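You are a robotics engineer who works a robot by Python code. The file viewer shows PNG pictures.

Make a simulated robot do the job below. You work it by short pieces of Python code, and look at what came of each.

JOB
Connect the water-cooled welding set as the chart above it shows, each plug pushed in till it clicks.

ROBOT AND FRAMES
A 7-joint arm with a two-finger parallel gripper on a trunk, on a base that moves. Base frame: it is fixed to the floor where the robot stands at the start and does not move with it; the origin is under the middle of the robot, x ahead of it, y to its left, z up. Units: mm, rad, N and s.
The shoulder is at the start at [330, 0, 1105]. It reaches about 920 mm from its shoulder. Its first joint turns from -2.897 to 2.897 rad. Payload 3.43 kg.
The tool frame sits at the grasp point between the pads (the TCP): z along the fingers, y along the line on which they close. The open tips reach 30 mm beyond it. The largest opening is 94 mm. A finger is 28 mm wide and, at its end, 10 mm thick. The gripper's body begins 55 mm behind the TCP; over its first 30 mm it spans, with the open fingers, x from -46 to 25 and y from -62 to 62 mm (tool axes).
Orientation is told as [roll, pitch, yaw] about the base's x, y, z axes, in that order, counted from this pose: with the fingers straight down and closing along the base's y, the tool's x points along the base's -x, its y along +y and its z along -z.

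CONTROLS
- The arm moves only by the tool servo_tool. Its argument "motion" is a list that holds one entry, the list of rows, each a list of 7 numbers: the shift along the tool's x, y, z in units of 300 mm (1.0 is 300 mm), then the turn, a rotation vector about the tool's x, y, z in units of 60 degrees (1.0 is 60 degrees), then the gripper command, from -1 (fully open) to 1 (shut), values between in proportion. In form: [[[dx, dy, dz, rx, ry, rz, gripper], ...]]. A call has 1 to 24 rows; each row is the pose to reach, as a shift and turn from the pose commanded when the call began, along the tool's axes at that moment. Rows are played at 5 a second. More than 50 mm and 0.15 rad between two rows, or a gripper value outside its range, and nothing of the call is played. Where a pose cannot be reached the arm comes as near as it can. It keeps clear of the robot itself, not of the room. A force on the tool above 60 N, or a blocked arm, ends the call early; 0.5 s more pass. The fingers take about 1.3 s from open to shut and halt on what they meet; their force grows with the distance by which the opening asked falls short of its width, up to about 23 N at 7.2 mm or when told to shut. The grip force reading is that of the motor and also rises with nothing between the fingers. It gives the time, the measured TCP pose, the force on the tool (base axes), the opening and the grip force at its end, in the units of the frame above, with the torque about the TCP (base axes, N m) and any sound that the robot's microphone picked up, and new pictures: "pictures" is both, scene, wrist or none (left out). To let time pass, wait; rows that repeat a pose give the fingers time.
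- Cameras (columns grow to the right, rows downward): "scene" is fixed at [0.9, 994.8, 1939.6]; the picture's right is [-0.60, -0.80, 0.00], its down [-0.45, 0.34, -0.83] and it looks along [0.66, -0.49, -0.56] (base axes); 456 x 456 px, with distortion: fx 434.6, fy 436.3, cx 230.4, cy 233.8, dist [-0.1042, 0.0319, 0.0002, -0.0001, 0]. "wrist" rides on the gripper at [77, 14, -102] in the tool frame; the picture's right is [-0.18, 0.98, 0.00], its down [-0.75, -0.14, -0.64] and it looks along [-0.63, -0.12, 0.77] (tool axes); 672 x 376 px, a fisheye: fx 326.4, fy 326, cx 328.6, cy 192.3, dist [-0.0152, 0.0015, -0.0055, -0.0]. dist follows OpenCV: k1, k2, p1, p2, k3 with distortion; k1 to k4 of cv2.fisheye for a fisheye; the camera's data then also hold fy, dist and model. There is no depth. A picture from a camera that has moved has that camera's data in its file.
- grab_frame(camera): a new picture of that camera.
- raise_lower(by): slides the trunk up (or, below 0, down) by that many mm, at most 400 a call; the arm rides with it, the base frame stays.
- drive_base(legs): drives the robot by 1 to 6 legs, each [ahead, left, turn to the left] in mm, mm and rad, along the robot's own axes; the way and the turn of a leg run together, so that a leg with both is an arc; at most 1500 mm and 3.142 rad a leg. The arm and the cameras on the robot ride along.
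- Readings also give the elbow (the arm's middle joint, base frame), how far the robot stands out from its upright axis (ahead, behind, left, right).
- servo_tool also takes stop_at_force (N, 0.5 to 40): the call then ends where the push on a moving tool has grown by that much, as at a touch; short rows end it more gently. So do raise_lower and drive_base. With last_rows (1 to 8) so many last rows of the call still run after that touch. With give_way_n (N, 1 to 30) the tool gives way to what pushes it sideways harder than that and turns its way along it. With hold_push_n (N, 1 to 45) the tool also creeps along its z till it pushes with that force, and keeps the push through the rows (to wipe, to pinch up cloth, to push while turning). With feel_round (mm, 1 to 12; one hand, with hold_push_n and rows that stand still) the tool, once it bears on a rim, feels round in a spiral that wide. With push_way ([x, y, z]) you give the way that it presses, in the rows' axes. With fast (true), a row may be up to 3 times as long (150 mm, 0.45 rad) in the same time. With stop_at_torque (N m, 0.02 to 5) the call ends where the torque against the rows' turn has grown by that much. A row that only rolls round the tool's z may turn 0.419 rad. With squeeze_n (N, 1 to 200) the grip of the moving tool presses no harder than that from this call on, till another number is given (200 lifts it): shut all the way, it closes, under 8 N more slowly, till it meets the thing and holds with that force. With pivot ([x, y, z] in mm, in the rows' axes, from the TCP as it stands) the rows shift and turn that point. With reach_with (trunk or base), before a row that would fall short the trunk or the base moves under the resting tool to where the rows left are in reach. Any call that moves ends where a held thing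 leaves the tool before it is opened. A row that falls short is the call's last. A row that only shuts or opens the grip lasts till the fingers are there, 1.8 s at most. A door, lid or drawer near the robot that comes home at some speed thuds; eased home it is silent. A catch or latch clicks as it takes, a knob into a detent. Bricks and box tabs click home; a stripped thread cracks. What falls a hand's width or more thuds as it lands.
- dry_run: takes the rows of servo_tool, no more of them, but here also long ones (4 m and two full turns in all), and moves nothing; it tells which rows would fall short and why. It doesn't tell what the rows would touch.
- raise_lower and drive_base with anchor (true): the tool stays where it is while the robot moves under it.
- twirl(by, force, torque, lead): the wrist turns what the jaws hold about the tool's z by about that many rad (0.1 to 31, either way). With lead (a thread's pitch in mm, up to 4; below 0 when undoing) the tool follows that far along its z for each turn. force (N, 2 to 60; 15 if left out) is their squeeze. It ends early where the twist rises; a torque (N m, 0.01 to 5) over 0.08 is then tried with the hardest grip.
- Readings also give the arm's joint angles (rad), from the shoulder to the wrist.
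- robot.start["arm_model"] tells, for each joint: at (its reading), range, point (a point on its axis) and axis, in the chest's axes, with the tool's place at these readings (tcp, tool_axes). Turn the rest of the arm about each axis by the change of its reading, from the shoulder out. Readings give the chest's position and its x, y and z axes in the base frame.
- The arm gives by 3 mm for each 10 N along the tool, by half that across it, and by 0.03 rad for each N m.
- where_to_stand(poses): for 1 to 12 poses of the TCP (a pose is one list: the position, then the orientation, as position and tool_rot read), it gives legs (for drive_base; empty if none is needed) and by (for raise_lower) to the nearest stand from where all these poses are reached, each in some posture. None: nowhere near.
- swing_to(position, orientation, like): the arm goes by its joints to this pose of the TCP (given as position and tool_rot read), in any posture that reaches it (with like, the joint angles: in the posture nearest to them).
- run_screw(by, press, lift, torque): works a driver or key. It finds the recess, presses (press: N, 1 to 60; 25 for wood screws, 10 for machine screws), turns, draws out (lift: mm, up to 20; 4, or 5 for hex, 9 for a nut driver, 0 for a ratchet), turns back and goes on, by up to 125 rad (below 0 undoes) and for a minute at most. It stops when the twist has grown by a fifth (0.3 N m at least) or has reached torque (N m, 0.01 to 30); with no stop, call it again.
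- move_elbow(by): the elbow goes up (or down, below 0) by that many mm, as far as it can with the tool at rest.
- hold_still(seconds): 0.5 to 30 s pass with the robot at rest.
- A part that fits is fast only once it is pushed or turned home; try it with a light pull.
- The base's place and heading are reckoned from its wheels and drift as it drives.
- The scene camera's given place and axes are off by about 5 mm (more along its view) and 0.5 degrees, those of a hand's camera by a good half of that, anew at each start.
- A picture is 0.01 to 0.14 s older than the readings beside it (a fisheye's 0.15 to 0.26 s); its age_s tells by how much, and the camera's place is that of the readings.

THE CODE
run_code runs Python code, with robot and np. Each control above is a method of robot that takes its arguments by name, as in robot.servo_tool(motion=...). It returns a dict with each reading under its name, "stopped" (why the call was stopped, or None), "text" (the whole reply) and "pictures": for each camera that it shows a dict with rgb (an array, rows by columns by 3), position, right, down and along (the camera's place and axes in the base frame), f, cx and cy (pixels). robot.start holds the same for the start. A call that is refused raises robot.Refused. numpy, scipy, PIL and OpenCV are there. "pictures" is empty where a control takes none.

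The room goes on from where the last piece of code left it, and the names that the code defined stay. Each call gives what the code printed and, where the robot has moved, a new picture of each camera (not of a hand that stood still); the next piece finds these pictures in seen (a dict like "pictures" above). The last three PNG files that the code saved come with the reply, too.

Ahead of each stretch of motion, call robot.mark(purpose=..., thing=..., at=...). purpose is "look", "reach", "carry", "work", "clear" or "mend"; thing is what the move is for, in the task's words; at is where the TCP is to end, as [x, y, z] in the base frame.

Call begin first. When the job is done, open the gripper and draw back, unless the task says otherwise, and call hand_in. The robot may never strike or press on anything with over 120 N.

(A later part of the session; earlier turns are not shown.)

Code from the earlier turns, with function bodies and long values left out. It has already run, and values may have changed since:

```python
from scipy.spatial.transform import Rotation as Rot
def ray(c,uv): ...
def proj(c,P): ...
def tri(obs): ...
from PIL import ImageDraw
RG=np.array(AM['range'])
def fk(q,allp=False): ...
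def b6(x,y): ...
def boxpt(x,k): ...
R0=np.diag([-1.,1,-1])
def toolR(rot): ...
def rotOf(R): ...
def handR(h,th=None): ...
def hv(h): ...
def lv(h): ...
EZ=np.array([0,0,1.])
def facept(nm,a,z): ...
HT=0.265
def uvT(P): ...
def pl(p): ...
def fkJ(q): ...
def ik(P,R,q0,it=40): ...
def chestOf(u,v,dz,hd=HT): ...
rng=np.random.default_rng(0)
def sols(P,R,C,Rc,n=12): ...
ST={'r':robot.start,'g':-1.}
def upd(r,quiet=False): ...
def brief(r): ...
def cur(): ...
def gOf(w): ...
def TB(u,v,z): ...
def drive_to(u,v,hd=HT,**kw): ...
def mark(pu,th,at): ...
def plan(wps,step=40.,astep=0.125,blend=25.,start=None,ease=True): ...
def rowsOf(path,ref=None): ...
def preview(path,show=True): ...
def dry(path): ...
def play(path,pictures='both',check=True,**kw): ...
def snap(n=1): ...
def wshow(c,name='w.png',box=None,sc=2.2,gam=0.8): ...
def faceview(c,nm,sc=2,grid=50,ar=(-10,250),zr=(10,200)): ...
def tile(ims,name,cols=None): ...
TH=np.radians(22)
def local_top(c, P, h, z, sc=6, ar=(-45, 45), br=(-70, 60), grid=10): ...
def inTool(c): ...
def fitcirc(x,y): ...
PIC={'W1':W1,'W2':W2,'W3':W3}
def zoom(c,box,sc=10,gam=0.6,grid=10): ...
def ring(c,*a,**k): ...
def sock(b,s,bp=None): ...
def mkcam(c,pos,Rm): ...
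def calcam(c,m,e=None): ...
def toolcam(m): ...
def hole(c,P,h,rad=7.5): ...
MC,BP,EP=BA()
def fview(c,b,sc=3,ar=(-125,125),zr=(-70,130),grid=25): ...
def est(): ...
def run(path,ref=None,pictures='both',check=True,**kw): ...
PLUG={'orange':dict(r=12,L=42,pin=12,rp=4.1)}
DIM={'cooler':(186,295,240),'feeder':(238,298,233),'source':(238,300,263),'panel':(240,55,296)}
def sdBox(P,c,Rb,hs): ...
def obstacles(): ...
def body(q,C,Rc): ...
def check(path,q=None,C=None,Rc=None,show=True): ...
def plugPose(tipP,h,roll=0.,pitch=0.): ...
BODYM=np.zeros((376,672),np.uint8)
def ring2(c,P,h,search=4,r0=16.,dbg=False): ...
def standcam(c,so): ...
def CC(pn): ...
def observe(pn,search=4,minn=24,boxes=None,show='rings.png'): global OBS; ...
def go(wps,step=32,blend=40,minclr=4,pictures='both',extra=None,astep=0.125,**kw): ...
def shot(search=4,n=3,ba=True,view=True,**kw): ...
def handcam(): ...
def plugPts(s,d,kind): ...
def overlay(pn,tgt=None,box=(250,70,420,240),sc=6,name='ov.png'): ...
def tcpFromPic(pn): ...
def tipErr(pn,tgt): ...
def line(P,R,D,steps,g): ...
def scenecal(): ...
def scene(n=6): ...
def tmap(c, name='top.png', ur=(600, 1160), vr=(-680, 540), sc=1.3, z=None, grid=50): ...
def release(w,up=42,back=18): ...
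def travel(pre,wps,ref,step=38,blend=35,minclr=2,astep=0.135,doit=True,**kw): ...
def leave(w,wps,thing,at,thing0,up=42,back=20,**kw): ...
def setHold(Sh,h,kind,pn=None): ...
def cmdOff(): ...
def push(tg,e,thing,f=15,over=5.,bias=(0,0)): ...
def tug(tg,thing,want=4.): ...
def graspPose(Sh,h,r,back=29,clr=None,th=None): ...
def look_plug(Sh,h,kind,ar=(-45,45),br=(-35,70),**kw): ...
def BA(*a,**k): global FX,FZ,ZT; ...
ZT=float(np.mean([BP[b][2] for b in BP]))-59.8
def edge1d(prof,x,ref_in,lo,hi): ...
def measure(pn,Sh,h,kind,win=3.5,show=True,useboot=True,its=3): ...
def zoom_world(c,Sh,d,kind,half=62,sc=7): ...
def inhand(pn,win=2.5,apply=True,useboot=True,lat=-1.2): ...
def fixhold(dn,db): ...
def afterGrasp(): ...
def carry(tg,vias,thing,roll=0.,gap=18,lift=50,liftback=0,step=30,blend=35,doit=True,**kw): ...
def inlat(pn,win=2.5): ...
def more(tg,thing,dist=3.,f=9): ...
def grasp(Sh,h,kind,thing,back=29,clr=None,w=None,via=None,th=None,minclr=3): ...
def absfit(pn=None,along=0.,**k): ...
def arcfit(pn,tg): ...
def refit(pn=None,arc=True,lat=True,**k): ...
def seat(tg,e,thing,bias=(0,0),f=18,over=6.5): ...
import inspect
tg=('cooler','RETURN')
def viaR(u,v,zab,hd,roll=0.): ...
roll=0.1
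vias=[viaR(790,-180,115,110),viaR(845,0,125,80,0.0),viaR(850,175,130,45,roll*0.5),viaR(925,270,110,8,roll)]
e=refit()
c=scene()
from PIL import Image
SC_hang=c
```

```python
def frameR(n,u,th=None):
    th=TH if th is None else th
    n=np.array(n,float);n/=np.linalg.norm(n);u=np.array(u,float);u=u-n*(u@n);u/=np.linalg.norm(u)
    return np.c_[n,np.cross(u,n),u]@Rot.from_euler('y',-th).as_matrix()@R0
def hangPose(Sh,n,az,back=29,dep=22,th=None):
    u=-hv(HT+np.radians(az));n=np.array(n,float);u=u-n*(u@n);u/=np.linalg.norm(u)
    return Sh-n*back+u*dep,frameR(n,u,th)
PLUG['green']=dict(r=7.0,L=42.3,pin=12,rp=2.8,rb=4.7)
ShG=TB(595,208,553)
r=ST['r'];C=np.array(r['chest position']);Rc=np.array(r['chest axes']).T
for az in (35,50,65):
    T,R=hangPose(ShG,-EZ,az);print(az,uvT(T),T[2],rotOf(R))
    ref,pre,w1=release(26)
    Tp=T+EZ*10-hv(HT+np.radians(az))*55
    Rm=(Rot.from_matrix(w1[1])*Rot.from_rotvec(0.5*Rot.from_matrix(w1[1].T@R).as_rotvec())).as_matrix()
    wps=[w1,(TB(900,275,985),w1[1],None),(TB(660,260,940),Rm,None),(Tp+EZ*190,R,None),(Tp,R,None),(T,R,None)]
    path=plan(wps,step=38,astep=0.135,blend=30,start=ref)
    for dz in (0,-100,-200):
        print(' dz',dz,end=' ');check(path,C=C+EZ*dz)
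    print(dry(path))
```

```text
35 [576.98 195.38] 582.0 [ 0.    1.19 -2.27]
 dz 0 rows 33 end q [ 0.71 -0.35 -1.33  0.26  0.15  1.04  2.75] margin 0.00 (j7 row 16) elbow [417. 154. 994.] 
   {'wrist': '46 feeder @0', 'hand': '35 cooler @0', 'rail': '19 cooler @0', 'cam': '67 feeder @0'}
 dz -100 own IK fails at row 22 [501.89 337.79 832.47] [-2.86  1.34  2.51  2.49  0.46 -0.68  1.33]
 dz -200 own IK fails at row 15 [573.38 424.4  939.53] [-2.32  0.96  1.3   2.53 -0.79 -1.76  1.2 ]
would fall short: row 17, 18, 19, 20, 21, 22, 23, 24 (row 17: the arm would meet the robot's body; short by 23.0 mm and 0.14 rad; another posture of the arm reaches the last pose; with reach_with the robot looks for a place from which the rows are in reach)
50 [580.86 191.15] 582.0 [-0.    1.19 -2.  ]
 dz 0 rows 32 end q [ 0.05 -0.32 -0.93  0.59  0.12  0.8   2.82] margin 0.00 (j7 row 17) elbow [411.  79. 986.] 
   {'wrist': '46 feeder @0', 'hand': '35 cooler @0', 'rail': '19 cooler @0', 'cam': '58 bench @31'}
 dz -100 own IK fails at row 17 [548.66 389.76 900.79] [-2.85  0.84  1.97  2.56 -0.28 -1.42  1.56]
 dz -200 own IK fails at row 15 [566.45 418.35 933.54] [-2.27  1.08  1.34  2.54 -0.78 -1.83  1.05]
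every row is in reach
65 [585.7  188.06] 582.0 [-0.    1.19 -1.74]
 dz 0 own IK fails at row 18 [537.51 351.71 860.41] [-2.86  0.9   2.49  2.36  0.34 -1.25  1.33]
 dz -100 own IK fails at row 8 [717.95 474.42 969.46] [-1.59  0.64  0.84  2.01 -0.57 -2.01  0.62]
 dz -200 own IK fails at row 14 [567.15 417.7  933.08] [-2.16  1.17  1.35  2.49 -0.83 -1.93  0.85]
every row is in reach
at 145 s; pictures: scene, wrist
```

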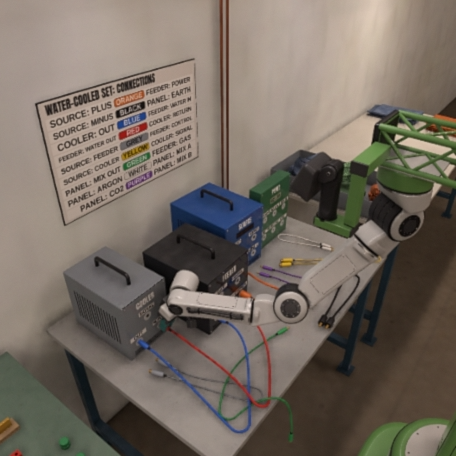

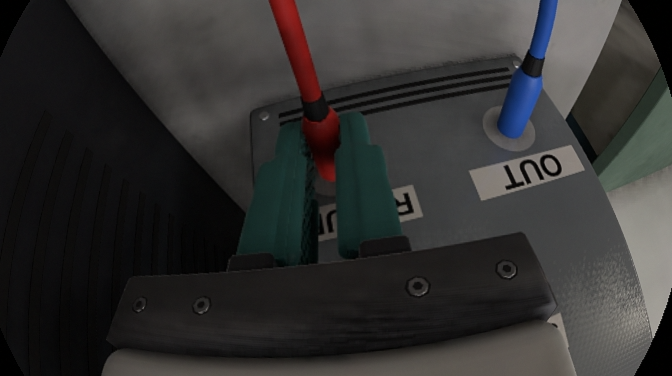

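```python
c2=scene()
a=Image.fromarray(SC_hang['rgb'].astype(np.uint8)).crop((240,380,320,456)).resize((560,532),Image.BICUBIC);b=Image.fromarray(c2['rgb'].astype(np.uint8)).crop((240,380,320,456)).resize((560,532),Image.BICUBIC)
im=Image.new('RGB',(1120,532));im.paste(a,(0,0));im.paste(b,(560,0));im.save('crop.png')
def sols2(P,R,C,Rc,n=40):
    out=[]
    for k in range(n):
        q0=np.array([rng.uniform(-2.6,1.5),rng.uniform(-0.8,1.5),rng.uniform(-2,2),rng.uniform(0.6,2.0),rng.uniform(-2.8,2.8),rng.uniform(-1.8,-0.5),rng.uniform(-2,2)])
        q,pts=ik(Rc.T@(P-C),Rc.T@R,q0)
        if q is None or q[5]>0: continue
        O=obstacles();cl=min(sdBox(X,*o).min()-rad for X,rad in body(q,C,Rc).values() for o in O.values())
        out.append((np.abs(q-np.array(ST['r']['joint angles'])).sum(),np.min(np.minimum(q-RG[:,0],RG[:,1]-q)),q,uvT(Rc@pts[3]+C),(Rc@pts[3]+C)[2],cl))
    out.sort(key=lambda a:a[0]);return out
np.set_printoptions(precision=2,suppress=True,linewidth=150)
for dz in (0,-100):
  for th in (22,38):
    for az in (10,40,65):
        T,R=hangPose(ShG,-EZ,az,th=np.radians(th));S=sols2(T,R,C+EZ*dz,Rc,24)
        print('dz',dz,'th',th,'az',az)
        for s in [s for s in S if s[1]>0.2 and s[5]>10][:2]: print('   d %.1f mg %.2f'%s[:2],s[2],s[3].round(),'%.0f cl %.0f'%s[4:])
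```

```text
dz 0 th 22 az 10
dz 0 th 22 az 40
   d 6.4 mg 0.65 [ 0.81 -0.5  -0.18  0.79  1.66 -1.06  0.31] [414.  43.] 1002 cl 71
dz 0 th 22 az 65
   d 5.6 mg 0.39 [-2.18 -0.18  0.48  0.48 -2.47 -0.88 -0.14] [545. -84.] 974 cl 18
   d 5.6 mg 0.37 [-2.49 -0.19  0.53  0.43 -2.2  -0.94 -0.17] [553. -74.] 974 cl 12
dz 0 th 38 az 10
   d 4.3 mg 0.52 [-1.07  0.14 -1.47  0.56 -0.49 -1.3  -0.5 ] [504.   1.] 978 cl 64
   d 4.4 mg 0.46 [-1.72  0.09 -0.49  0.5  -0.8  -1.22 -0.56] [483.  -5.] 978 cl 64
dz 0 th 38 az 40
   d 5.0 mg 0.39 [-2.48 -0.2   0.23  0.76 -1.15 -0.98 -0.69] [547. -83.] 974 cl 39
   d 5.1 mg 0.51 [-2.35 -0.2   0.17  0.75 -1.21 -0.96 -0.7 ] [541. -87.] 974 cl 39
dz 0 th 38 az 65
   d 5.8 mg 0.70 [-1.91 -0.33  0.26  0.87 -2.17 -0.43 -0.51] [ 549. -143.] 982 cl 17
   d 5.8 mg 0.57 [-1.81 -0.32  0.25  0.89 -2.29 -0.39 -0.47] [ 540. -145.] 982 cl 17
dz -100 th 22 az 10
   d 4.8 mg 0.50 [-1.01 -0.1  -0.94  0.86 -1.21 -1.5  -0.76] [477. -63.] 874 cl 102
   d 4.8 mg 0.42 [-1.96 -0.06 -0.18  0.87 -1.02 -1.59 -0.72] [499. -55.] 872 cl 80
dz -100 th 22 az 40
   d 5.2 mg 0.82 [-1.92 -0.33 -0.09  1.08 -1.5  -1.14 -0.82] [ 538. -148.] 882 cl 51
   d 5.2 mg 0.82 [-1.84 -0.33 -0.11  1.08 -1.54 -1.11 -0.82] [ 531. -150.] 882 cl 57
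dz -100 th 22 az 65
   d 6.1 mg 0.62 [-1.77 -0.5   0.15  1.21 -2.25 -0.58 -0.53] [ 547. -207.] 901 cl 25
   d 6.2 mg 0.53 [-1.7  -0.5   0.14  1.22 -2.34 -0.55 -0.48] [ 536. -209.] 901 cl 31
dz -100 th 38 az 10
   d 4.9 mg 0.67 [-1.24 -0.21 -0.59  1.16 -1.06 -1.34 -1.02] [ 477. -103.] 875 cl 64
   d 5.0 mg 0.59 [-1.62 -0.18 -0.35  1.17 -0.95 -1.41 -0.97] [500. -98.] 874 cl 64
dz -100 th 38 az 40
   d 5.5 mg 0.55 [-2.31 -0.42  0.08  1.35 -0.99 -1.16 -1.06] [ 593. -149.] 891 cl 15
   d 5.6 mg 0.75 [-1.93 -0.4  -0.06  1.33 -1.14 -1.02 -1.15] [ 549. -171.] 889 cl 39
dz -100 th 38 az 65
   d 6.5 mg 0.61 [-1.84 -0.54  0.08  1.38 -1.45 -0.47 -1.23] [ 558. -218.] 908 cl 17
   d 6.7 mg 0.62 [-1.47 -0.53  0.01  1.38 -1.69 -0.26 -1.23] [ 497. -222.] 906 cl 17
at 145 s; pictures: crop.png
```

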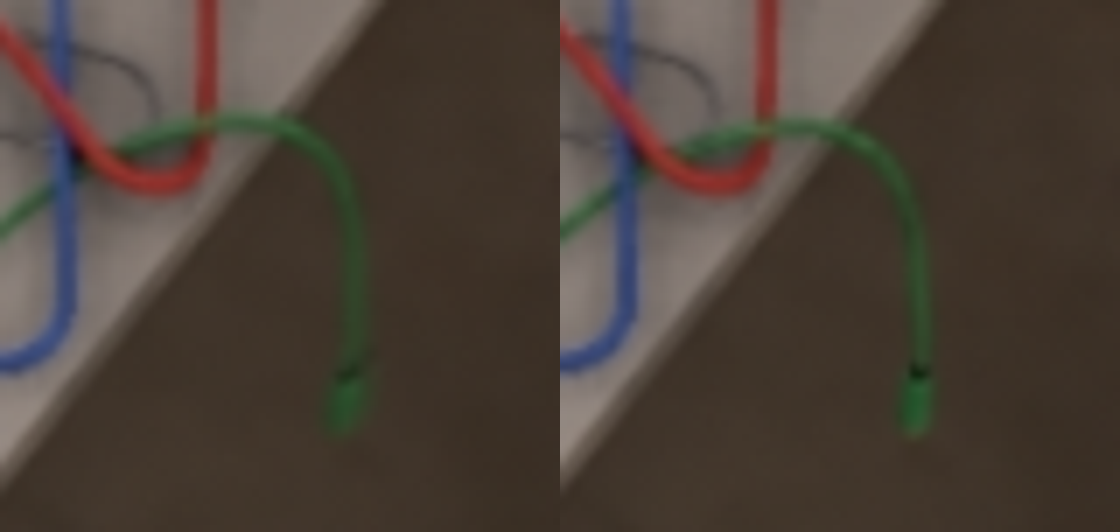

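```python
def fkW(q,C=None,Rc=None):
    r=ST['r'];C=np.array(r['chest position']) if C is None else C;Rc=np.array(r['chest axes']).T if Rc is None else Rc
    P,R=fk(q,True)[:2];return Rc@P+C,Rc@R
def ikW(P,R,q):
    r=ST['r'];C=np.array(r['chest position']);Rc=np.array(r['chest axes']).T
    return ik(Rc.T@(P-C),Rc.T@R,np.array(q,float))[0]
def descr(P,R):
    z=R[:,2];d=R@np.array([-np.cos(TH),0,np.sin(TH)])
    return 'uvz %s %.0f toolz(u,v,z) %s nose %s'%(uvT(P).round(),P[2],np.array([z@hv(HT),z@lv(HT),z[2]]),np.array([d@hv(HT),d@lv(HT),d[2]]))
thG=np.radians(30);azG=35
T,RG_=hangPose(ShG,-EZ,azG,th=thG);Tl=T+EZ*80-hv(HT+np.radians(azG))*70
ref,pre,w1=release(26)
qa=ikW(TB(930,275,965),w1[1],ST['r']['joint angles']);print(qa)
qb=ikW(Tl,RG_,[-1.9,-0.2,-0.1,0.9,-1.2,-1.1,-0.7]);print(qb)
qc=ikW(Tl+EZ*170,RG_,qb);print(qc)
for t in np.linspace(0,1,9):
    P,R=fkW(qa+(qc-qa)*t);print('%.2f'%t,descr(P,R))
```

```text
[-1.42  0.52  0.77  1.67 -0.49 -1.65  0.51]
[-1.97 -0.31 -0.3   1.09 -1.2  -1.33 -0.81]
[-1.95 -0.52 -0.3   1.8  -1.2  -1.5  -1.29]
0.00 uvz [930. 275.] 965 toolz(u,v,z) [ 0.36  0.1  -0.93] nose [ 1.    0.03 -0.01]
0.12 uvz [893. 283.] 951 toolz(u,v,z) [ 0.46  0.   -0.89] nose [0.92 0.38 0.06]
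0.25 uvz [851. 291.] 937 toolz(u,v,z) [ 0.57 -0.04 -0.82] nose [0.72 0.69 0.01]
0.38 uvz [802. 294.] 920 toolz(u,v,z) [ 0.67 -0.04 -0.74] nose [ 0.44  0.88 -0.15]
0.50 uvz [748. 291.] 902 toolz(u,v,z) [ 0.75  0.02 -0.66] nose [ 0.15  0.92 -0.37]
0.62 uvz [690. 277.] 883 toolz(u,v,z) [ 0.8   0.11 -0.58] nose [-0.09  0.79 -0.61]
0.75 uvz [631. 250.] 863 toolz(u,v,z) [ 0.81  0.24 -0.53] nose [-0.23  0.53 -0.82]
0.88 uvz [573. 210.] 846 toolz(u,v,z) [ 0.78  0.37 -0.5 ] nose [-0.23  0.22 -0.95]
1.00 uvz [520. 155.] 832 toolz(u,v,z) [ 0.71  0.5  -0.5 ] nose [-0.11 -0.08 -0.99]
at 145 s; pictures: none, as the robot has not moved
```

```python
for az in (35,50,65):
    T,RG_=hangPose(ShG,-EZ,az,th=thG);Tl=T+EZ*80-hv(HT+np.radians(az))*70
    print('az',az)
    for q0 in ([0.8,-0.5,-0.2,0.8,1.66,-1.06,0.3],[0.0,-0.3,0.5,1.0,1.5,-1.1,0.6],[-0.8,0.1,1.3,1.0,1.0,-1.2,0.9],[-1.4,0.3,2.0,1.0,0.7,-1.3,0.9]):
        qg=ikW(T,RG_,q0);qb=ikW(Tl,RG_,qg) if qg is not None else None;qc=ikW(Tl+EZ*170,RG_,qb) if qb is not None else None
        print('  ',qg,qb,qc)
        if qg is not None:
            pts=fk(qg,True)[2];print('       elbow',uvT(Rc@pts[3]+C).round(),(Rc@pts[3]+C)[2].round())
T,RG_=hangPose(ShG,-EZ,50,th=thG);Tl=T+EZ*80-hv(HT+np.radians(50))*70
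qc=ikW(Tl+EZ*170,RG_,ikW(Tl,RG_,ikW(T,RG_,[0.0,-0.3,0.5,1.0,1.5,-1.1,0.6])))
for t in np.linspace(0,1,9):
    P,R=fkW(qa+(qc-qa)*t);print('%.2f'%t,descr(P,R))
```

```text
az 35
   [ 0.81 -0.64 -0.2   1.02  1.61 -0.86  0.44] [ 0.61 -0.94 -0.06  1.52  1.54 -0.88  0.69] None
       elbow [382.  77.] 1025.0
   [ 0.54 -0.59 -0.29  1.    1.96 -0.69  0.37] [ 0.24 -0.89 -0.18  1.51  1.92 -0.57  0.61] [-0.47 -1.05 -0.43  2.19  1.86  0.27  0.99]
       elbow [364.  32.] 1016.0
   [ 0.35 -0.53 -0.34  0.95  2.27 -0.61  0.25] [ 0.02 -0.84 -0.21  1.46  2.3  -0.44  0.4 ] [-0.31 -1.11 -0.32  2.14  2.33  0.03  0.49]
       elbow [366.  -1.] 1008.0
   None None None
az 50
   [ 0.64 -0.59 -0.28  1.11  1.44 -0.84  0.65] [ 0.46 -0.86 -0.1   1.6   1.34 -0.93  0.89] None
       elbow [375.  46.] 1016.0
   [ 0.29 -0.53 -0.33  1.11  1.77 -0.63  0.63] [ 0.02 -0.82 -0.17  1.61  1.63 -0.56  0.94] None
       elbow [364. -10.] 1007.0
   [-0.05 -0.45 -0.31  1.06  2.22 -0.48  0.45] [-0.4  -0.75 -0.17  1.57  2.19 -0.29  0.66] [-0.94 -0.95 -0.2   2.23  2.29  0.34  0.78]
       elbow [381. -62.] 995.0
   None None None
az 65
   [ 0.5  -0.51 -0.34  1.15  1.28 -0.89  0.81] [ 0.35 -0.76 -0.12  1.64  1.18 -1.07  1.02] [ 0.33 -1.09 -0.16  2.29  0.98 -1.19  1.36]
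       elbow [383.  16.] 1004.0
   [ 0.09 -0.45 -0.32  1.16  1.57 -0.67  0.86] [-0.1  -0.74 -0.12  1.65  1.38 -0.73  1.15] [-0.12 -1.06 -0.2   2.29  0.97 -0.78  1.62]
       elbow [381. -44.] 996.0
   [-0.5  -0.37 -0.17  1.12  2.1  -0.43  0.7 ] [-0.85 -0.69 -0.05  1.64  1.97 -0.21  1.02] [-1.64 -0.92  0.04  2.28  2.29  0.54  1.06]
       elbow [ 419. -110.] 986.0
   None None None
Traceback (most recent call last):
  File "code85", line 12, in <module>
    P,R=fkW(qa+(qc-qa)*t);print('%.2f'%t,descr(P,R))
                ~~^~~
TypeError: unsupported operand type(s) for -: 'NoneType' and 'float'
at 145 s; pictures: none, as the robot has not moved
```

```python
def slerp(Ra,Rb,t): return (Rot.from_matrix(Ra)*Rot.from_rotvec(t*Rot.from_matrix(Ra.T@Rb).as_rotvec())).as_matrix()
import time,itertools
t0=time.time();res=[]
ref,pre,w1=release(26)
for az,thd,(u1,v1,z1,t1),(u2,v2,z2,t2) in itertools.product((60,80),(30,38),((800,170,960,0.25),(820,200,980,0.45)),((640,120,880,0.6),(620,160,880,0.8),(650,60,880,0.45))):
    T,R=hangPose(ShG,-EZ,az,th=np.radians(thd));Tl=T+EZ*80-hv(HT+np.radians(az))*70
    wps=[w1,(TB(930,275,965),w1[1],None),(TB(u1,v1,z1),slerp(w1[1],R,t1),None),(TB(u2,v2,z2),slerp(w1[1],R,t2),None),(Tl+EZ*110,slerp(w1[1],R,0.5+t2/2),None),(Tl,R,None),(T,R,None)]
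    path=plan(wps,step=45,astep=0.15,blend=30,start=ref);q,cl,mg=check(path,show=False)
    print(az,thd,(u1,t1),(u2,t2),q,'cl %.0f mg %.2f'%(cl,mg))
print(time.time()-t0)
```

```text
60 30 (800, 0.25) (640, 0.6) [-0.52 -0.35 -0.57  0.96  0.28  0.42  2.73] cl 21 mg 0.10
60 30 (800, 0.25) (620, 0.8) [-0.43 -0.36 -0.59  0.92  0.14  0.44  2.82] cl 21 mg 0.10
60 30 (800, 0.25) (650, 0.45) [-0.67 -0.34 -0.52  1.01  0.49  0.4   2.59] cl 21 mg 0.06
60 30 (820, 0.45) (640, 0.6) None cl -99 mg -1.00
60 30 (820, 0.45) (620, 0.8) None cl -99 mg -1.00
60 30 (820, 0.45) (650, 0.45) None cl -99 mg -1.00
60 38 (800, 0.25) (640, 0.6) [-0.29 -0.43 -0.58  1.03 -0.08  0.22  2.91] cl 17 mg 0.00
60 38 (800, 0.25) (620, 0.8) [-0.3  -0.43 -0.58  1.03 -0.07  0.21  2.91] cl 17 mg 0.00
60 38 (800, 0.25) (650, 0.45) [-0.36 -0.42 -0.57  1.07  0.1   0.18  2.78] cl 17 mg 0.06
60 38 (820, 0.45) (640, 0.6) None cl -99 mg -1.00
60 38 (820, 0.45) (620, 0.8) None cl -99 mg -1.00
60 38 (820, 0.45) (650, 0.45) None cl -99 mg -1.00
80 30 (800, 0.25) (640, 0.6) None cl -99 mg -1.00
80 30 (800, 0.25) (620, 0.8) None cl -99 mg -1.00
80 30 (800, 0.25) (650, 0.45) None cl -99 mg -1.00
80 30 (820, 0.45) (640, 0.6) None cl -99 mg -1.00
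80 30 (820, 0.45) (620, 0.8) None cl -99 mg -1.00
80 30 (820, 0.45) (650, 0.45) None cl -99 mg -1.00
80 38 (800, 0.25) (640, 0.6) None cl -99 mg -1.00
80 38 (800, 0.25) (620, 0.8) None cl -99 mg -1.00
80 38 (800, 0.25) (650, 0.45) [-1.41 -0.37 -0.02  1.24  0.84  0.05  2.32] cl -16 mg 0.04
80 38 (820, 0.45) (640, 0.6) None cl -99 mg -1.00
80 38 (820, 0.45) (620, 0.8) None cl -99 mg -1.00
80 38 (820, 0.45) (650, 0.45) None cl -99 mg -1.00
2.6104702949523926
at 145 s; pictures: none, as the robot has not moved
```

```python
Sg=sock('feeder','GAS');hs=BP['feeder'][3]
def gasPose(th,roll,gap=18):
    u=EZ*np.cos(roll)-lv(hs)*np.sin(roll);R=frameR(hv(hs),u,th);return Sg-hv(hs)*(gap+12+29)+u*22,R
def trial(az,thd,shift,roll=0.3,dz=0,show=False):
    th=np.radians(thd);T,R=hangPose(ShG,-EZ,az,th=th);Tl=T+EZ*80-hv(HT+np.radians(az))*70
    D=hv(HT)*shift[0]+lv(HT)*shift[1]
    p0=plan([w1,(TB(960,275,965),w1[1],None)],step=45,astep=0.15,blend=30,start=ref);q,cl0,mg0=check(p0,show=False)
    st=(p0[-1][0]+D,p0[-1][1])
    wps=[(TB(min(800,uvT(st[0])[0]-30),170+shift[1]*0.6,960),slerp(w1[1],R,0.25),None),(TB(640,120+shift[1]*0.3,880),slerp(w1[1],R,0.6),None),(Tl+EZ*110,slerp(w1[1],R,0.8),None),(Tl,R,None),(T,R,None)]
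    p1=plan(wps,step=45,astep=0.15,blend=30,start=st);q1,cl1,mg1=check(p1,q=q,C=C+D+EZ*dz,show=show)
    if q1 is None: return 'in fails'
    Tg,Rg=gasPose(th,roll)
    wps=[(T+EZ*110-hv(HT)*15,slerp(R,Rg,0.1),None),(TB(570,150,830),slerp(R,Rg,0.3),None),(TB(700,120,930),slerp(R,Rg,0.6),None),(Tg-hv(hs)*60,slerp(R,Rg,0.95),None),(Tg,Rg,None)]
    p2=plan(wps,step=45,astep=0.15,blend=30,start=(T,R));q2,cl2,mg2=check(p2,q=q1,C=C+D+EZ*dz,show=show)
    return 'in %s cl %.0f mg %.2f | out %s cl %.0f mg %.2f'%(q1,cl1,mg1,q2,cl2,mg2)
for shift in ((0,0),(-80,0),(-80,120),(-120,200),(0,200)):
    for az,thd in ((45,30),(60,30),(75,26)):
        print(shift,az,thd,trial(az,thd,shift))
print(trial(60,30,(0,0),show=True))
```

```text
(0, 0) 45 30 in [ 0.22 -0.47 -0.73  0.76 -0.2   0.58  2.88] cl 29 mg 0.00 | out [-2.07 -0.74  1.04  2.22  0.2  -1.33  1.37] cl 36 mg 0.07
(0, 0) 60 30 in fails
(0, 0) 75 26 in fails
(-80, 0) 45 30 in fails
(-80, 0) 60 30 in fails
(-80, 0) 75 26 in fails
(-80, 120) 45 30 in fails
(-80, 120) 60 30 in fails
(-80, 120) 75 26 in fails
(-120, 200) 45 30 in fails
(-120, 200) 60 30 in fails
(-120, 200) 75 26 in fails
(0, 200) 45 30 in fails
(0, 200) 60 30 in fails
(0, 200) 75 26 in fails
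own IK fails at row 10 [574.29 281.54 865.4 ] [-2.47  0.94  2.48  2.46  0.14 -1.57  0.86]
in fails
at 145 s; pictures: none, as the robot has not moved
```

```python
def obstacles():
    O={}
    for b,(w,d,H) in DIM.items():
        x=BP[b];Rb=np.c_[hv(x[3]),lv(x[3]),EZ];c=np.r_[x[:2],ZT]+hv(x[3])*d/2
        O[b]=(c+EZ*H/2,Rb,np.array([d/2,w/2,H/2]))
        if b!='panel':O[b+' handle']=(c+EZ*(H+20),Rb,np.array([85,8,22.]))
    O['bench']=(TB(1045,-75,ZT-25),np.c_[hv(HT),lv(HT),EZ],np.array([410,610,25.]))
    return O
def inPath(x,az,th,step=50):
    T,R=hangPose(ShG,-EZ,az,th=th);Tl=T+EZ*80-hv(HT+np.radians(az))*70;Ra=w1[1]
    rv=lambda k:Rot.from_rotvec(x[k:k+3]).as_matrix()
    wps=[w1,(TB(925,262,965),Ra,None),(TB(x[0],x[1],x[2]),rv(3)@slerp(Ra,R,0.25),None),(TB(x[6],x[7],x[8]),rv(9)@slerp(Ra,R,0.65),None),(Tl+EZ*70-hv(HT)*5,slerp(Ra,R,0.95),None),(Tl,R,None),(T,R,None)]
    return plan(wps,step=step,astep=0.16,blend=35,start=ref),wps
rs=np.random.default_rng(1);best=[];t0=time.time()
lo=np.array([740,0,930,-.4,-.4,-.4,540,30,860,-.4,-.4,-.4]);hi=np.array([860,180,990,.4,.4,.4,660,180,920,.4,.4,.4])
while time.time()-t0<40:
    x=lo+(hi-lo)*rs.random(12);az=rs.uniform(45,75);thd=rs.uniform(22,32)
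    path,_=inPath(x,az,np.radians(thd));q,cl,mg=check(path,show=False)
    if q is not None and cl>15: best.append((mg,cl,len(path),az,thd,x,q))
best.sort(key=lambda a:-a[0]);print(len(best))
for b in best[:8]: print('mg %.2f cl %.0f n %d az %.0f th %.0f'%b[:5],b[5],b[6])
```

```text
110
mg 0.14 cl 15 n 23 az 62 th 27 [833.37 104.9  944.26   0.24   0.01   0.07 648.93 131.3  867.     0.16  -0.17   0.23] [-1.33 -0.29 -0.24  1.05  1.04  0.54  2.35]
mg 0.14 cl 22 n 24 az 59 th 31 [799.93 179.97 954.47   0.36  -0.05   0.24 643.72 117.92 890.81   0.22  -0.14  -0.02] [-0.75 -0.34 -0.48  1.06  0.7   0.39  2.44]
mg 0.13 cl 22 n 23 az 68 th 23 [806.22 146.12 947.13   0.29  -0.16  -0.03 570.84 140.37 869.29   0.24   0.15  -0.25] [-1.31 -0.25 -0.27  0.86  0.68  0.66  2.67]
mg 0.13 cl 18 n 24 az 56 th 30 [832.9  164.51 969.13   0.01  -0.11  -0.08 638.73 140.   866.16   0.07   0.31   0.28] [-0.76 -0.34 -0.49  1.07  0.81  0.42  2.36]
mg 0.13 cl 17 n 23 az 72 th 25 [858.84 110.46 939.97   0.35  -0.16   0.03 591.9  151.01 865.04  -0.11  -0.05   0.08] [-1.69 -0.29 -0.04  0.98  0.87  0.59  2.57]
mg 0.13 cl 17 n 24 az 60 th 22 [801.77 111.66 944.13   0.38   0.11   0.12 629.42 148.16 865.75  -0.1    0.08   0.4 ] [-1.51 -0.22 -0.24  0.9   1.07  0.77  2.47]
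mg 0.13 cl 22 n 24 az 51 th 28 [843.17  55.08 932.33   0.21  -0.21  -0.13 609.52 179.83 877.98  -0.03   0.1    0.15] [-0.3  -0.36 -0.72  0.9   0.4   0.53  2.63]
mg 0.11 cl 22 n 24 az 61 th 28 [823.61 178.78 969.91   0.18  -0.17   0.28 584.39 135.9  863.67  -0.06   0.18  -0.21] [-0.58 -0.33 -0.56  0.9   0.28  0.49  2.77]
at 145 s; pictures: none, as the robot has not moved
```

```python
b=best[1];azG,thG,xG=b[3],np.radians(b[4]),b[5]
path,wpsIn=inPath(xG,azG,thG,step=40);q1,_,_=check(path);print(dry(path))
T,R=hangPose(ShG,-EZ,azG,th=thG)
for roll in (0.0,0.3):
    Tg,Rg=gasPose(thG,roll)
    for via in ([(T+EZ*110-hv(HT)*10,slerp(R,Rg,0.08),None),(TB(590,160,850),slerp(R,Rg,0.3),None),(TB(740,140,940),slerp(R,Rg,0.65),None)],
                [(T+EZ*120-hv(HT)*5,slerp(R,Rg,0.05),None),(TB(600,170,860),slerp(R,Rg,0.25),None),(TB(760,150,940),slerp(R,Rg,0.6),None)]):
        p2=plan(via+[(Tg-hv(hs)*40,slerp(R,Rg,0.97),None),(Tg,Rg,None),(Tg+hv(hs)*30,Rg,None)],step=40,astep=0.15,blend=30,start=(T,R));check(p2,q=q1)
        full=path+p2;idx=np.unique(np.linspace(0,len(full)-1,24).round().astype(int))
        print(robot.dry_run(motion=[rowsOf([full[i] for i in idx],ref)])['text'])
q=np.array(ST['r']['joint angles'])
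for P,R_,g in path[::2]:
    q=ikW(P,R_,q);print(descr(P,R_),q)
```

```text
rows 26 end q [-0.75 -0.34 -0.48  1.06  0.7   0.39  2.44] margin 0.14 (j4 row 11) elbow [447.  -1. 984.] 
   {'wrist': '46 feeder @0', 'hand': '35 cooler @0', 'rail': '20 cooler @0', 'cam': '36 bench @25'}
every row is in reach
rows 21 end q [-0.68  0.08  0.06  2.   -0.29 -1.62  0.5 ] margin 0.12 (j4 row 11) elbow [551. 123. 978.] 
   {'hand': '41 feeder @20', 'rail': '20 feeder @20', 'cam': '33 bench @0'}
every row is in reach
rows 22 end q [-0.66  0.08  0.05  2.   -0.29 -1.62  0.5 ] margin 0.13 (j4 row 11) elbow [551. 123. 978.] 
   {'hand': '41 feeder @21', 'rail': '20 feeder @21', 'cam': '32 bench @0'}
every row is in reach
rows 20 end q [-0.8   0.01  0.32  2.1   0.01 -1.51  0.53] margin 0.09 (j4 row 12) elbow [539.  99. 974.] 
   {'hand': '40 feeder @19', 'rail': '20 feeder @19', 'cam': '33 bench @0'}
every row is in reach
rows 21 end q [-0.77  0.01  0.28  2.1   0.01 -1.51  0.53] margin 0.12 (j4 row 12) elbow [540.  99. 974.] 
   {'hand': '40 feeder @20', 'rail': '20 feeder @20', 'cam': '32 bench @0'}
every row is in reach
uvz [1063.  271.] 885 toolz(u,v,z) [ 0.36  0.1  -0.93] nose [ 1.    0.03 -0.01] [-1.01  0.72  0.68  1.03 -0.5  -1.25  0.45]
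uvz [1004.  266.] 931 toolz(u,v,z) [ 0.36  0.1  -0.93] nose [ 1.    0.03 -0.01] [-1.21  0.61  0.74  1.4  -0.48 -1.47  0.44]
uvz [933. 261.] 960 toolz(u,v,z) [ 0.36  0.12 -0.93] nose [ 1.    0.03 -0.01] [-1.41  0.5   0.79  1.7  -0.46 -1.65  0.49]
uvz [872. 227.] 961 toolz(u,v,z) [ 0.3   0.34 -0.89] nose [ 1.   -0.   -0.09] [-1.69  0.27  1.02  2.06 -0.13 -1.73  0.68]
uvz [817. 191.] 956 toolz(u,v,z) [ 0.25  0.58 -0.78] nose [ 0.98 -0.01 -0.18] [-1.84 -0.42  0.89  2.34  0.36 -1.37  1.38]
uvz [765. 166.] 940 toolz(u,v,z) [ 0.25  0.68 -0.69] nose [ 0.93 -0.13 -0.33] [-1.51 -0.59  0.5   2.42  0.31 -1.07  1.64]
uvz [717. 147.] 921 toolz(u,v,z) [ 0.29  0.72 -0.63] nose [ 0.82 -0.26 -0.51] [-1.26 -0.7   0.21  2.43  0.19 -0.85  1.89]
uvz [670. 128.] 901 toolz(u,v,z) [ 0.34  0.74 -0.58] nose [ 0.65 -0.33 -0.68] [-1.02 -0.83 -0.03  2.4   0.09 -0.63  2.08]
uvz [624. 120.] 860 toolz(u,v,z) [ 0.38  0.74 -0.55] nose [ 0.44 -0.34 -0.83] [-0.82 -0.91 -0.19  2.28  0.1  -0.41  2.21]
uvz [582. 125.] 795 toolz(u,v,z) [ 0.4   0.74 -0.54] nose [ 0.21 -0.29 -0.93] [-0.69 -0.9  -0.28  2.07  0.21 -0.23  2.29]
uvz [546. 129.] 728 toolz(u,v,z) [ 0.41  0.74 -0.54] nose [-0.01 -0.2  -0.98] [-0.64 -0.84 -0.34  1.83  0.38 -0.03  2.36]
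uvz [552. 138.] 653 toolz(u,v,z) [ 0.45  0.74 -0.51] nose [-0.08 -0.13 -0.99] [-0.73 -0.66 -0.35  1.49  0.54  0.21  2.42]
uvz [578. 181.] 594 toolz(u,v,z) [ 0.45  0.74 -0.51] nose [-0.08 -0.13 -0.99] [-0.73 -0.4  -0.45  1.14  0.64  0.35  2.45]
at 145 s; pictures: scene, wrist
```

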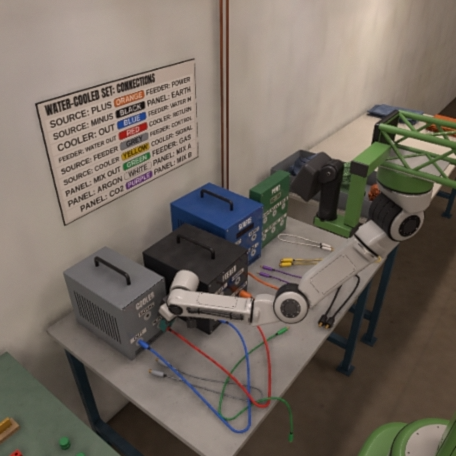

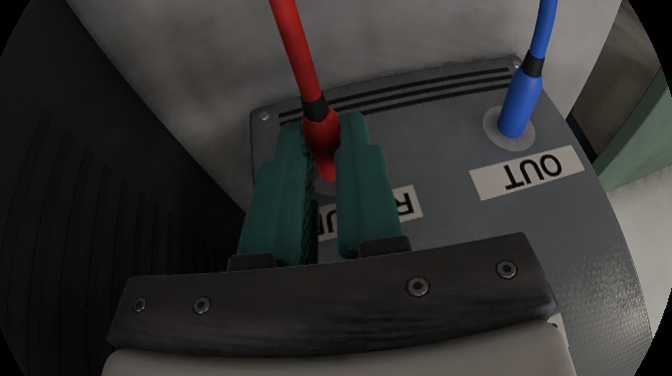

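```python
def leave(w,wps,thing,at,thing0,up=42,back=20,purpose='reach',doit=True,**kw):
    ref,pre,w1=release(w,up,back)
    path=pre+plan([w1]+wps,step=kw.pop('step',38),astep=0.135,blend=kw.pop('blend',30),start=(pre[-1][0],pre[-1][1]))
    q,cl,mg=check(path);mc=kw.pop('minclr',1)
    t=dry(path)
    if not doit: print(t);ST['g']=1.0;return path
    if cl<mc: raise RuntimeError('clearance %.0f'%cl)
    if 'every row is in reach' not in t: print(t);raise RuntimeError('reach')
    mark('clear',thing0,path[2][0])
    r=run(path[:3],ref,pictures=None,check=False)
    if r['stopped']: return r
    mark(purpose,thing,at)
    return run(path[3:],ST['cmd'],check=False,**kw)
wps=[(P,R_,None) for P,R_,_ in wpsIn[1:-1]]
wps[-3]=(wps[-3][0],wps[-3][1],None);wps[-2]=(wps[-2][0],wps[-2][1],48);wps[-1]=(wps[-1][0],wps[-1][1],48)
r=leave(26,wps,'green plug hanging over the bench edge',T,'red plug',purpose='mend',blend=35,step=36)
print(r['text'])
pn=shot(3,ba=False);c=scene()
Image.fromarray(c['rgb'].astype(np.uint8)).crop((200,300,400,456)).resize((1000,780),Image.BICUBIC).save('crop.png')
```

```text
rows 27 end q [-0.75 -0.69 -0.34  1.55  0.61  0.19  2.36] margin 0.13 (j4 row 14) elbow [ 391. -103. 1037.] 
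   {'wrist': '37 feeder @0', 'hand': '28 cooler @0', 'rail': '12 cooler @0', 'cam': '66 bench @26'}
t=147.1 pos=[937.8, 527.7, 907.8] rot=[0.116, -0.383, 0.243] F=[-0.2, 0.3, 0.0] T=[0.0, -0.02, -0.01] w=25.7 gf=0.1 stop=None
   q=[-1.089, 0.667, 0.698, 1.216, -0.482, -1.349, 0.44] elbow=[583.7, 311.5, 1072.9] chest=[510.3, 70.2, 1344.8] {"joints allow a turn about the tool's z of": [2.967, -3.84]}
t=152.8 pos=[496.0, 270.9, 657.3] rot=[0.021, 1.043, -1.841] F=[0.0, 0.5, -1.0] T=[-0.02, 0.0, 0.01] w=47.8 gf=0.0 stop=None
   q=[-0.773, -0.675, -0.332, 1.539, 0.679, 0.211, 2.3] elbow=[398.8, -101.1, 1034.0] chest=[509.9, 70.0, 1344.7] {"joints allow a turn about the tool's z of": [1.222, -6.283]}
time_s: 152.8
position: [496.0, 270.9, 657.3]
tool_rot: [0.021, 1.043, -1.841]
contact_force: [0.0, 0.5, -1.0]
ft_torque: [-0.02, 0.0, 0.01]
grip_width: 47.8
finger_force: 0.0
joint angles: [-0.773, -0.675, -0.332, 1.539, 0.679, 0.211, 2.3]
elbow: [398.8, -101.1, 1034.0]
joints allow a turn about the tool's z of: [1.222, -6.283]
trunk travel left (down, up): [-540.0, 70.0]
robot x, y, heading: [190.5, -18.3, 0.278]
stands out: [536.0, 450.0, 290.0, 300.0]
chest position: [509.9, 70.0, 1344.7]
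chest axes: [[0.9626, 0.2708, 0.0], [-0.2708, 0.9626, 0.0], [0.0, 0.0, 1.0]]
W37
at 153 s; pictures: scene, wrist, w.png, crop.png
```

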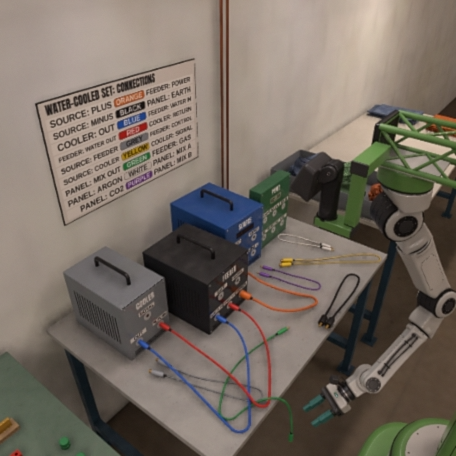

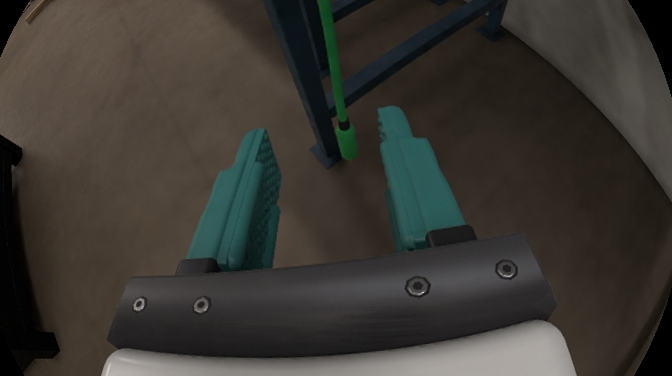

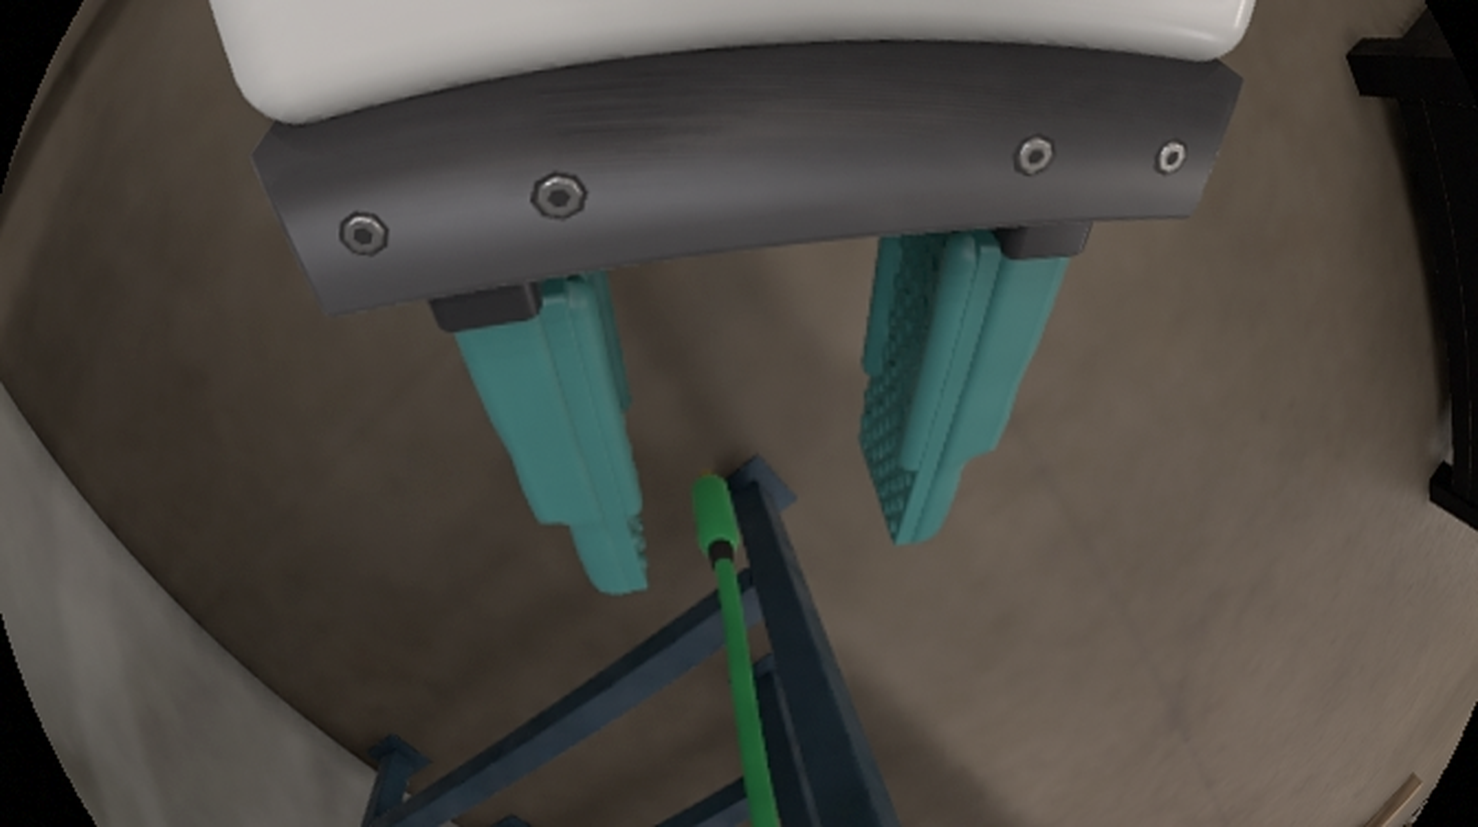

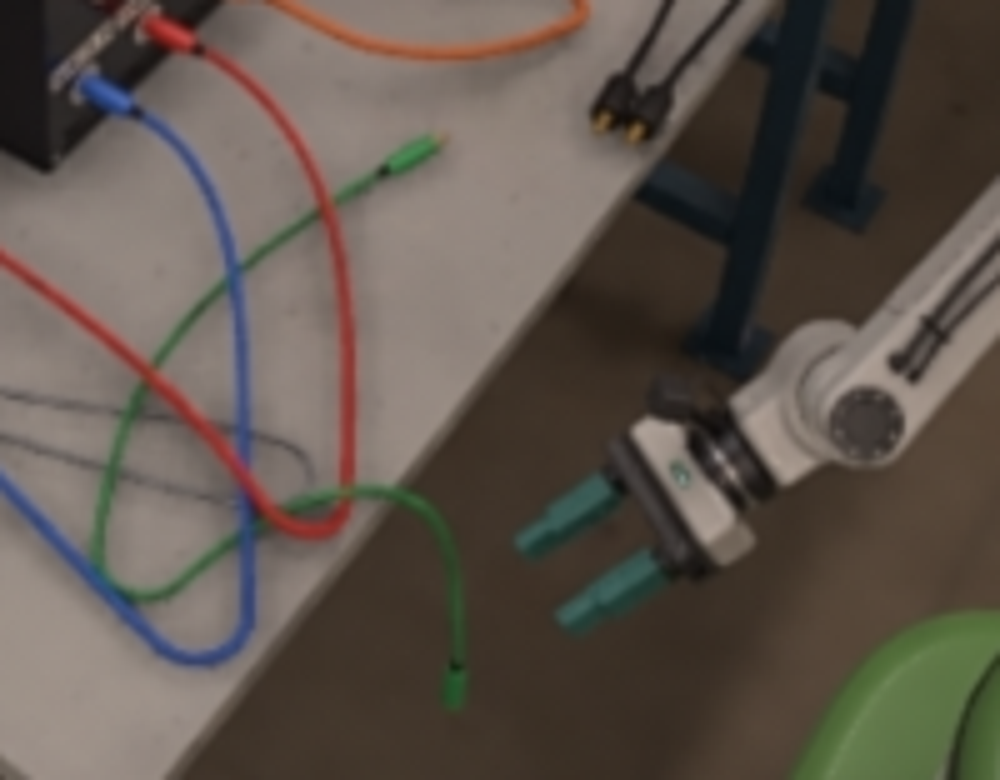

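```python
cw=CC(pn);P_,R_=tcpFromPic(pn)
def zdraw(c,box,sc,pts,gamma=0.7):
    im=zoom(c,box,sc,gamma,0);dr=ImageDraw.Draw(im)
    for X,col in pts:
        X=np.atleast_2d(X);uv=(proj(c,X)+0.5-np.array(box[:2]))*sc
        if len(uv)>1: dr.line([tuple(q) for q in uv],fill=col)
        else: x,y=uv[0];dr.line([x-6,y,x+6,y],fill=col);dr.line([x,y-6,x,y+6],fill=col)
    return im
fing=[]
for s in (-1,1):
    for y in (23.9,33.9):
        fing.append((P_+np.array([[-9,s*y,0],[-9,s*y,30],[9,s*y,30],[9,s*y,0]])@R_.T,'yellow'))
a=zdraw(c,(280,390,340,450),14,fing+[(ShG,'red'),(ShG+EZ*48,'red')]);b=zdraw(cw,(316,105,376,165),14,[(ShG,'red'),(ShG+EZ*48,'red')])
im=Image.new('RGB',(1680,840));im.paste(a,(0,0));im.paste(b,(840,0));im.save('crop.png')
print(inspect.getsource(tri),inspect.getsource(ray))
```

```text
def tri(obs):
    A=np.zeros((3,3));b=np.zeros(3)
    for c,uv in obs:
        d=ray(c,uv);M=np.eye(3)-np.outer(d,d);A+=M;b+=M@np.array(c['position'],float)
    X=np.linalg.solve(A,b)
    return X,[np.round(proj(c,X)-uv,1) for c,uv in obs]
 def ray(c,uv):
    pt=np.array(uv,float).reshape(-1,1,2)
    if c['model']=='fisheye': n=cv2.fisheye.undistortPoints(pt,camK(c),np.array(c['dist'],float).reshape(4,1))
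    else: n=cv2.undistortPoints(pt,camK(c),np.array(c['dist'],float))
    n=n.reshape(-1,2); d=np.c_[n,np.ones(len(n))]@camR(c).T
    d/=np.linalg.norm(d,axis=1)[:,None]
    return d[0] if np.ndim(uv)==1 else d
at 153 s; pictures: crop.png
```

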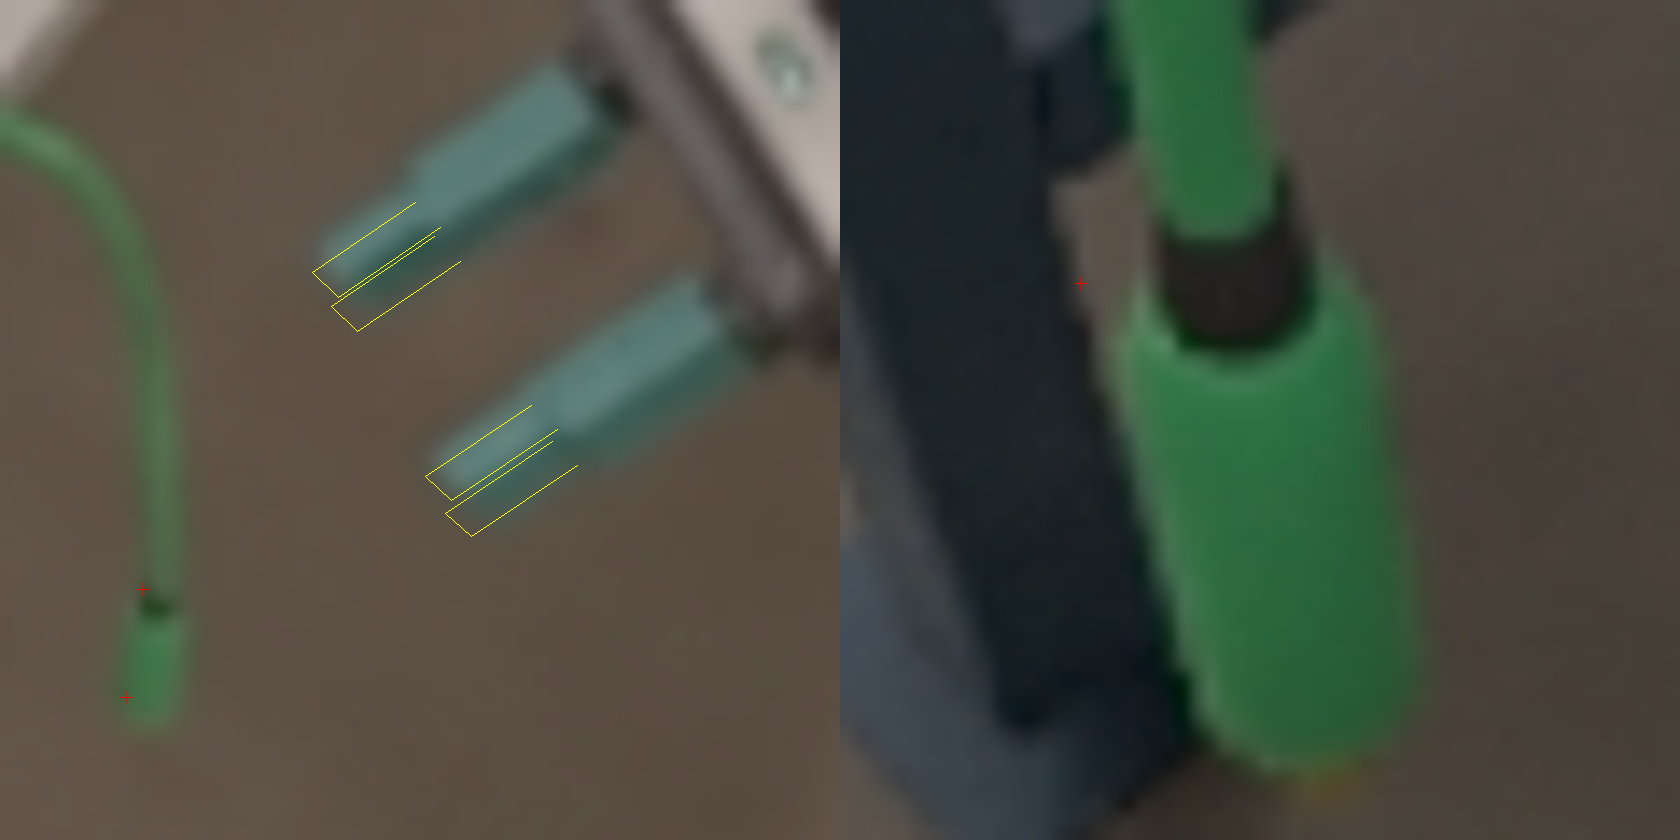

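```python
sb=np.array([-0.5,0.9])
B,e1=tri([(c,np.array([290.6,432.1])+sb),(cw,np.array([343.1,120.8]))]);N,e2=tri([(c,np.array([290.1,439.6])+sb),(cw,np.array([349.1,152.5]))])
print(uvT(B),B[2],e1);print(uvT(N),N[2],e2);n=(N-B);print(np.linalg.norm(n),n@hv(HT),n@lv(HT),n[2])
for X,wpx in ((B,265/14),(N,230/14)):
    D=np.linalg.norm(X-cw['position']);print('dist',D,'dia',wpx*D/326.4)
print('view angle between cams',np.degrees(np.arccos(ray(c,[290,435])@ray(cw,[346,135]))))
print('in tool',R_.T@(B-P_),R_.T@(N-P_))
# any swing?
fr=[robot.grab_frame(camera='wrist')['pictures']['wrist']['rgb'] for i in range(4)]
for f_ in fr:
    g=f_[110:165,325:370].astype(float);m=(g[...,1]-g[...,0]>25)&(g[...,1]-g[...,2]>15);ys,xs=np.nonzero(m);print(xs.mean().round(2),ys.mean().round(2),m.sum())
```

```text
[598.24 195.2 ] 571.4192747669749 [array([0.1, 0.1]), array([ 0.5, -0.4])]
[596.57 193.57] 523.3470460456415 [array([0., 0.]), array([ 0.1, -0.1])]
48.1286007298536 -1.6676332819352844 -1.6254332390017239 -48.07222872133343
dist 236.97417061951506 dia 13.742593490496212
dist 277.74274785322115 dia 13.979523810889544
view angle between cams 54.061664874776525
in tool [-33.66   6.38 111.25] [-76.31   5.3  133.52]
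20.76 27.89 606
20.75 27.96 584
20.69 27.94 577
20.72 27.96 567
at 153 s; pictures: none, as the robot has not moved
```

```python
nG=(N-B)/np.linalg.norm(N-B);nG=(nG*0.7-EZ*0.3);nG/=np.linalg.norm(nG)
PLUG['green']=dict(r=7.0,L=42.3,pin=12,rp=2.8,rb=4.6)
off=cmdOff();print(off)
T,R=hangPose(N,nG,azG,back=27,dep=19,th=thG);a_=hv(HT+np.radians(azG))
mark('mend','green plug hanging over the bench edge',T)
T0=T-off
r=go([(T0-a_*42+EZ*22,R,40),(T0-a_*16+EZ*4,R,34),(T0,R,32)],step=26,blend=14,extra=lambda l:[(l[0],l[1],1.0)])
pn=shot(3,ba=False,view=False)
P_,R_=tcpFromPic(pn);d=R_.T@nG;d[1]=0;d/=np.linalg.norm(d);s=R_.T@(N-P_);print(s,d);s[1]=0
ST['hold']=dict(s=s,d=d,kind='green');ST['gpn']=pn
print(inhand(pn)); overlay(pn,None,(275,75,385,205),7)
```

```text
[ 2.58  3.09 -5.51]
rows 8 end q [-0.92 -0.27 -0.44  0.93  0.84  0.47  2.45] margin 0.49 (j2 row 0) elbow [471.  14. 978.] 
   {'rail': '66 bench @0', 'cam': '44 bench @6'}
t=156.2 pos=[520.7, 325.3, 550.5] rot=[0.009, 1.013, -1.852] F=[1.6, 0.1, 0.1] T=[0.0, -0.03, -0.01] w=12.7 gf=23.0 stop=None
   q=[-0.887, -0.229, -0.504, 0.846, 0.831, 0.518, 2.484] elbow=[469.5, 29.0, 973.2] chest=[510.0, 70.0, 1344.9] {"joints allow a turn about the tool's z of": [0.524, -6.109]}
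W38
[-14.27  -0.24  29.19] [-0.87  0.    0.5 ]
in-hand: nose +0.23 boot -0.73
[ 0.23 -0.73]
at 156 s; pictures: scene, wrist, ov.png
```

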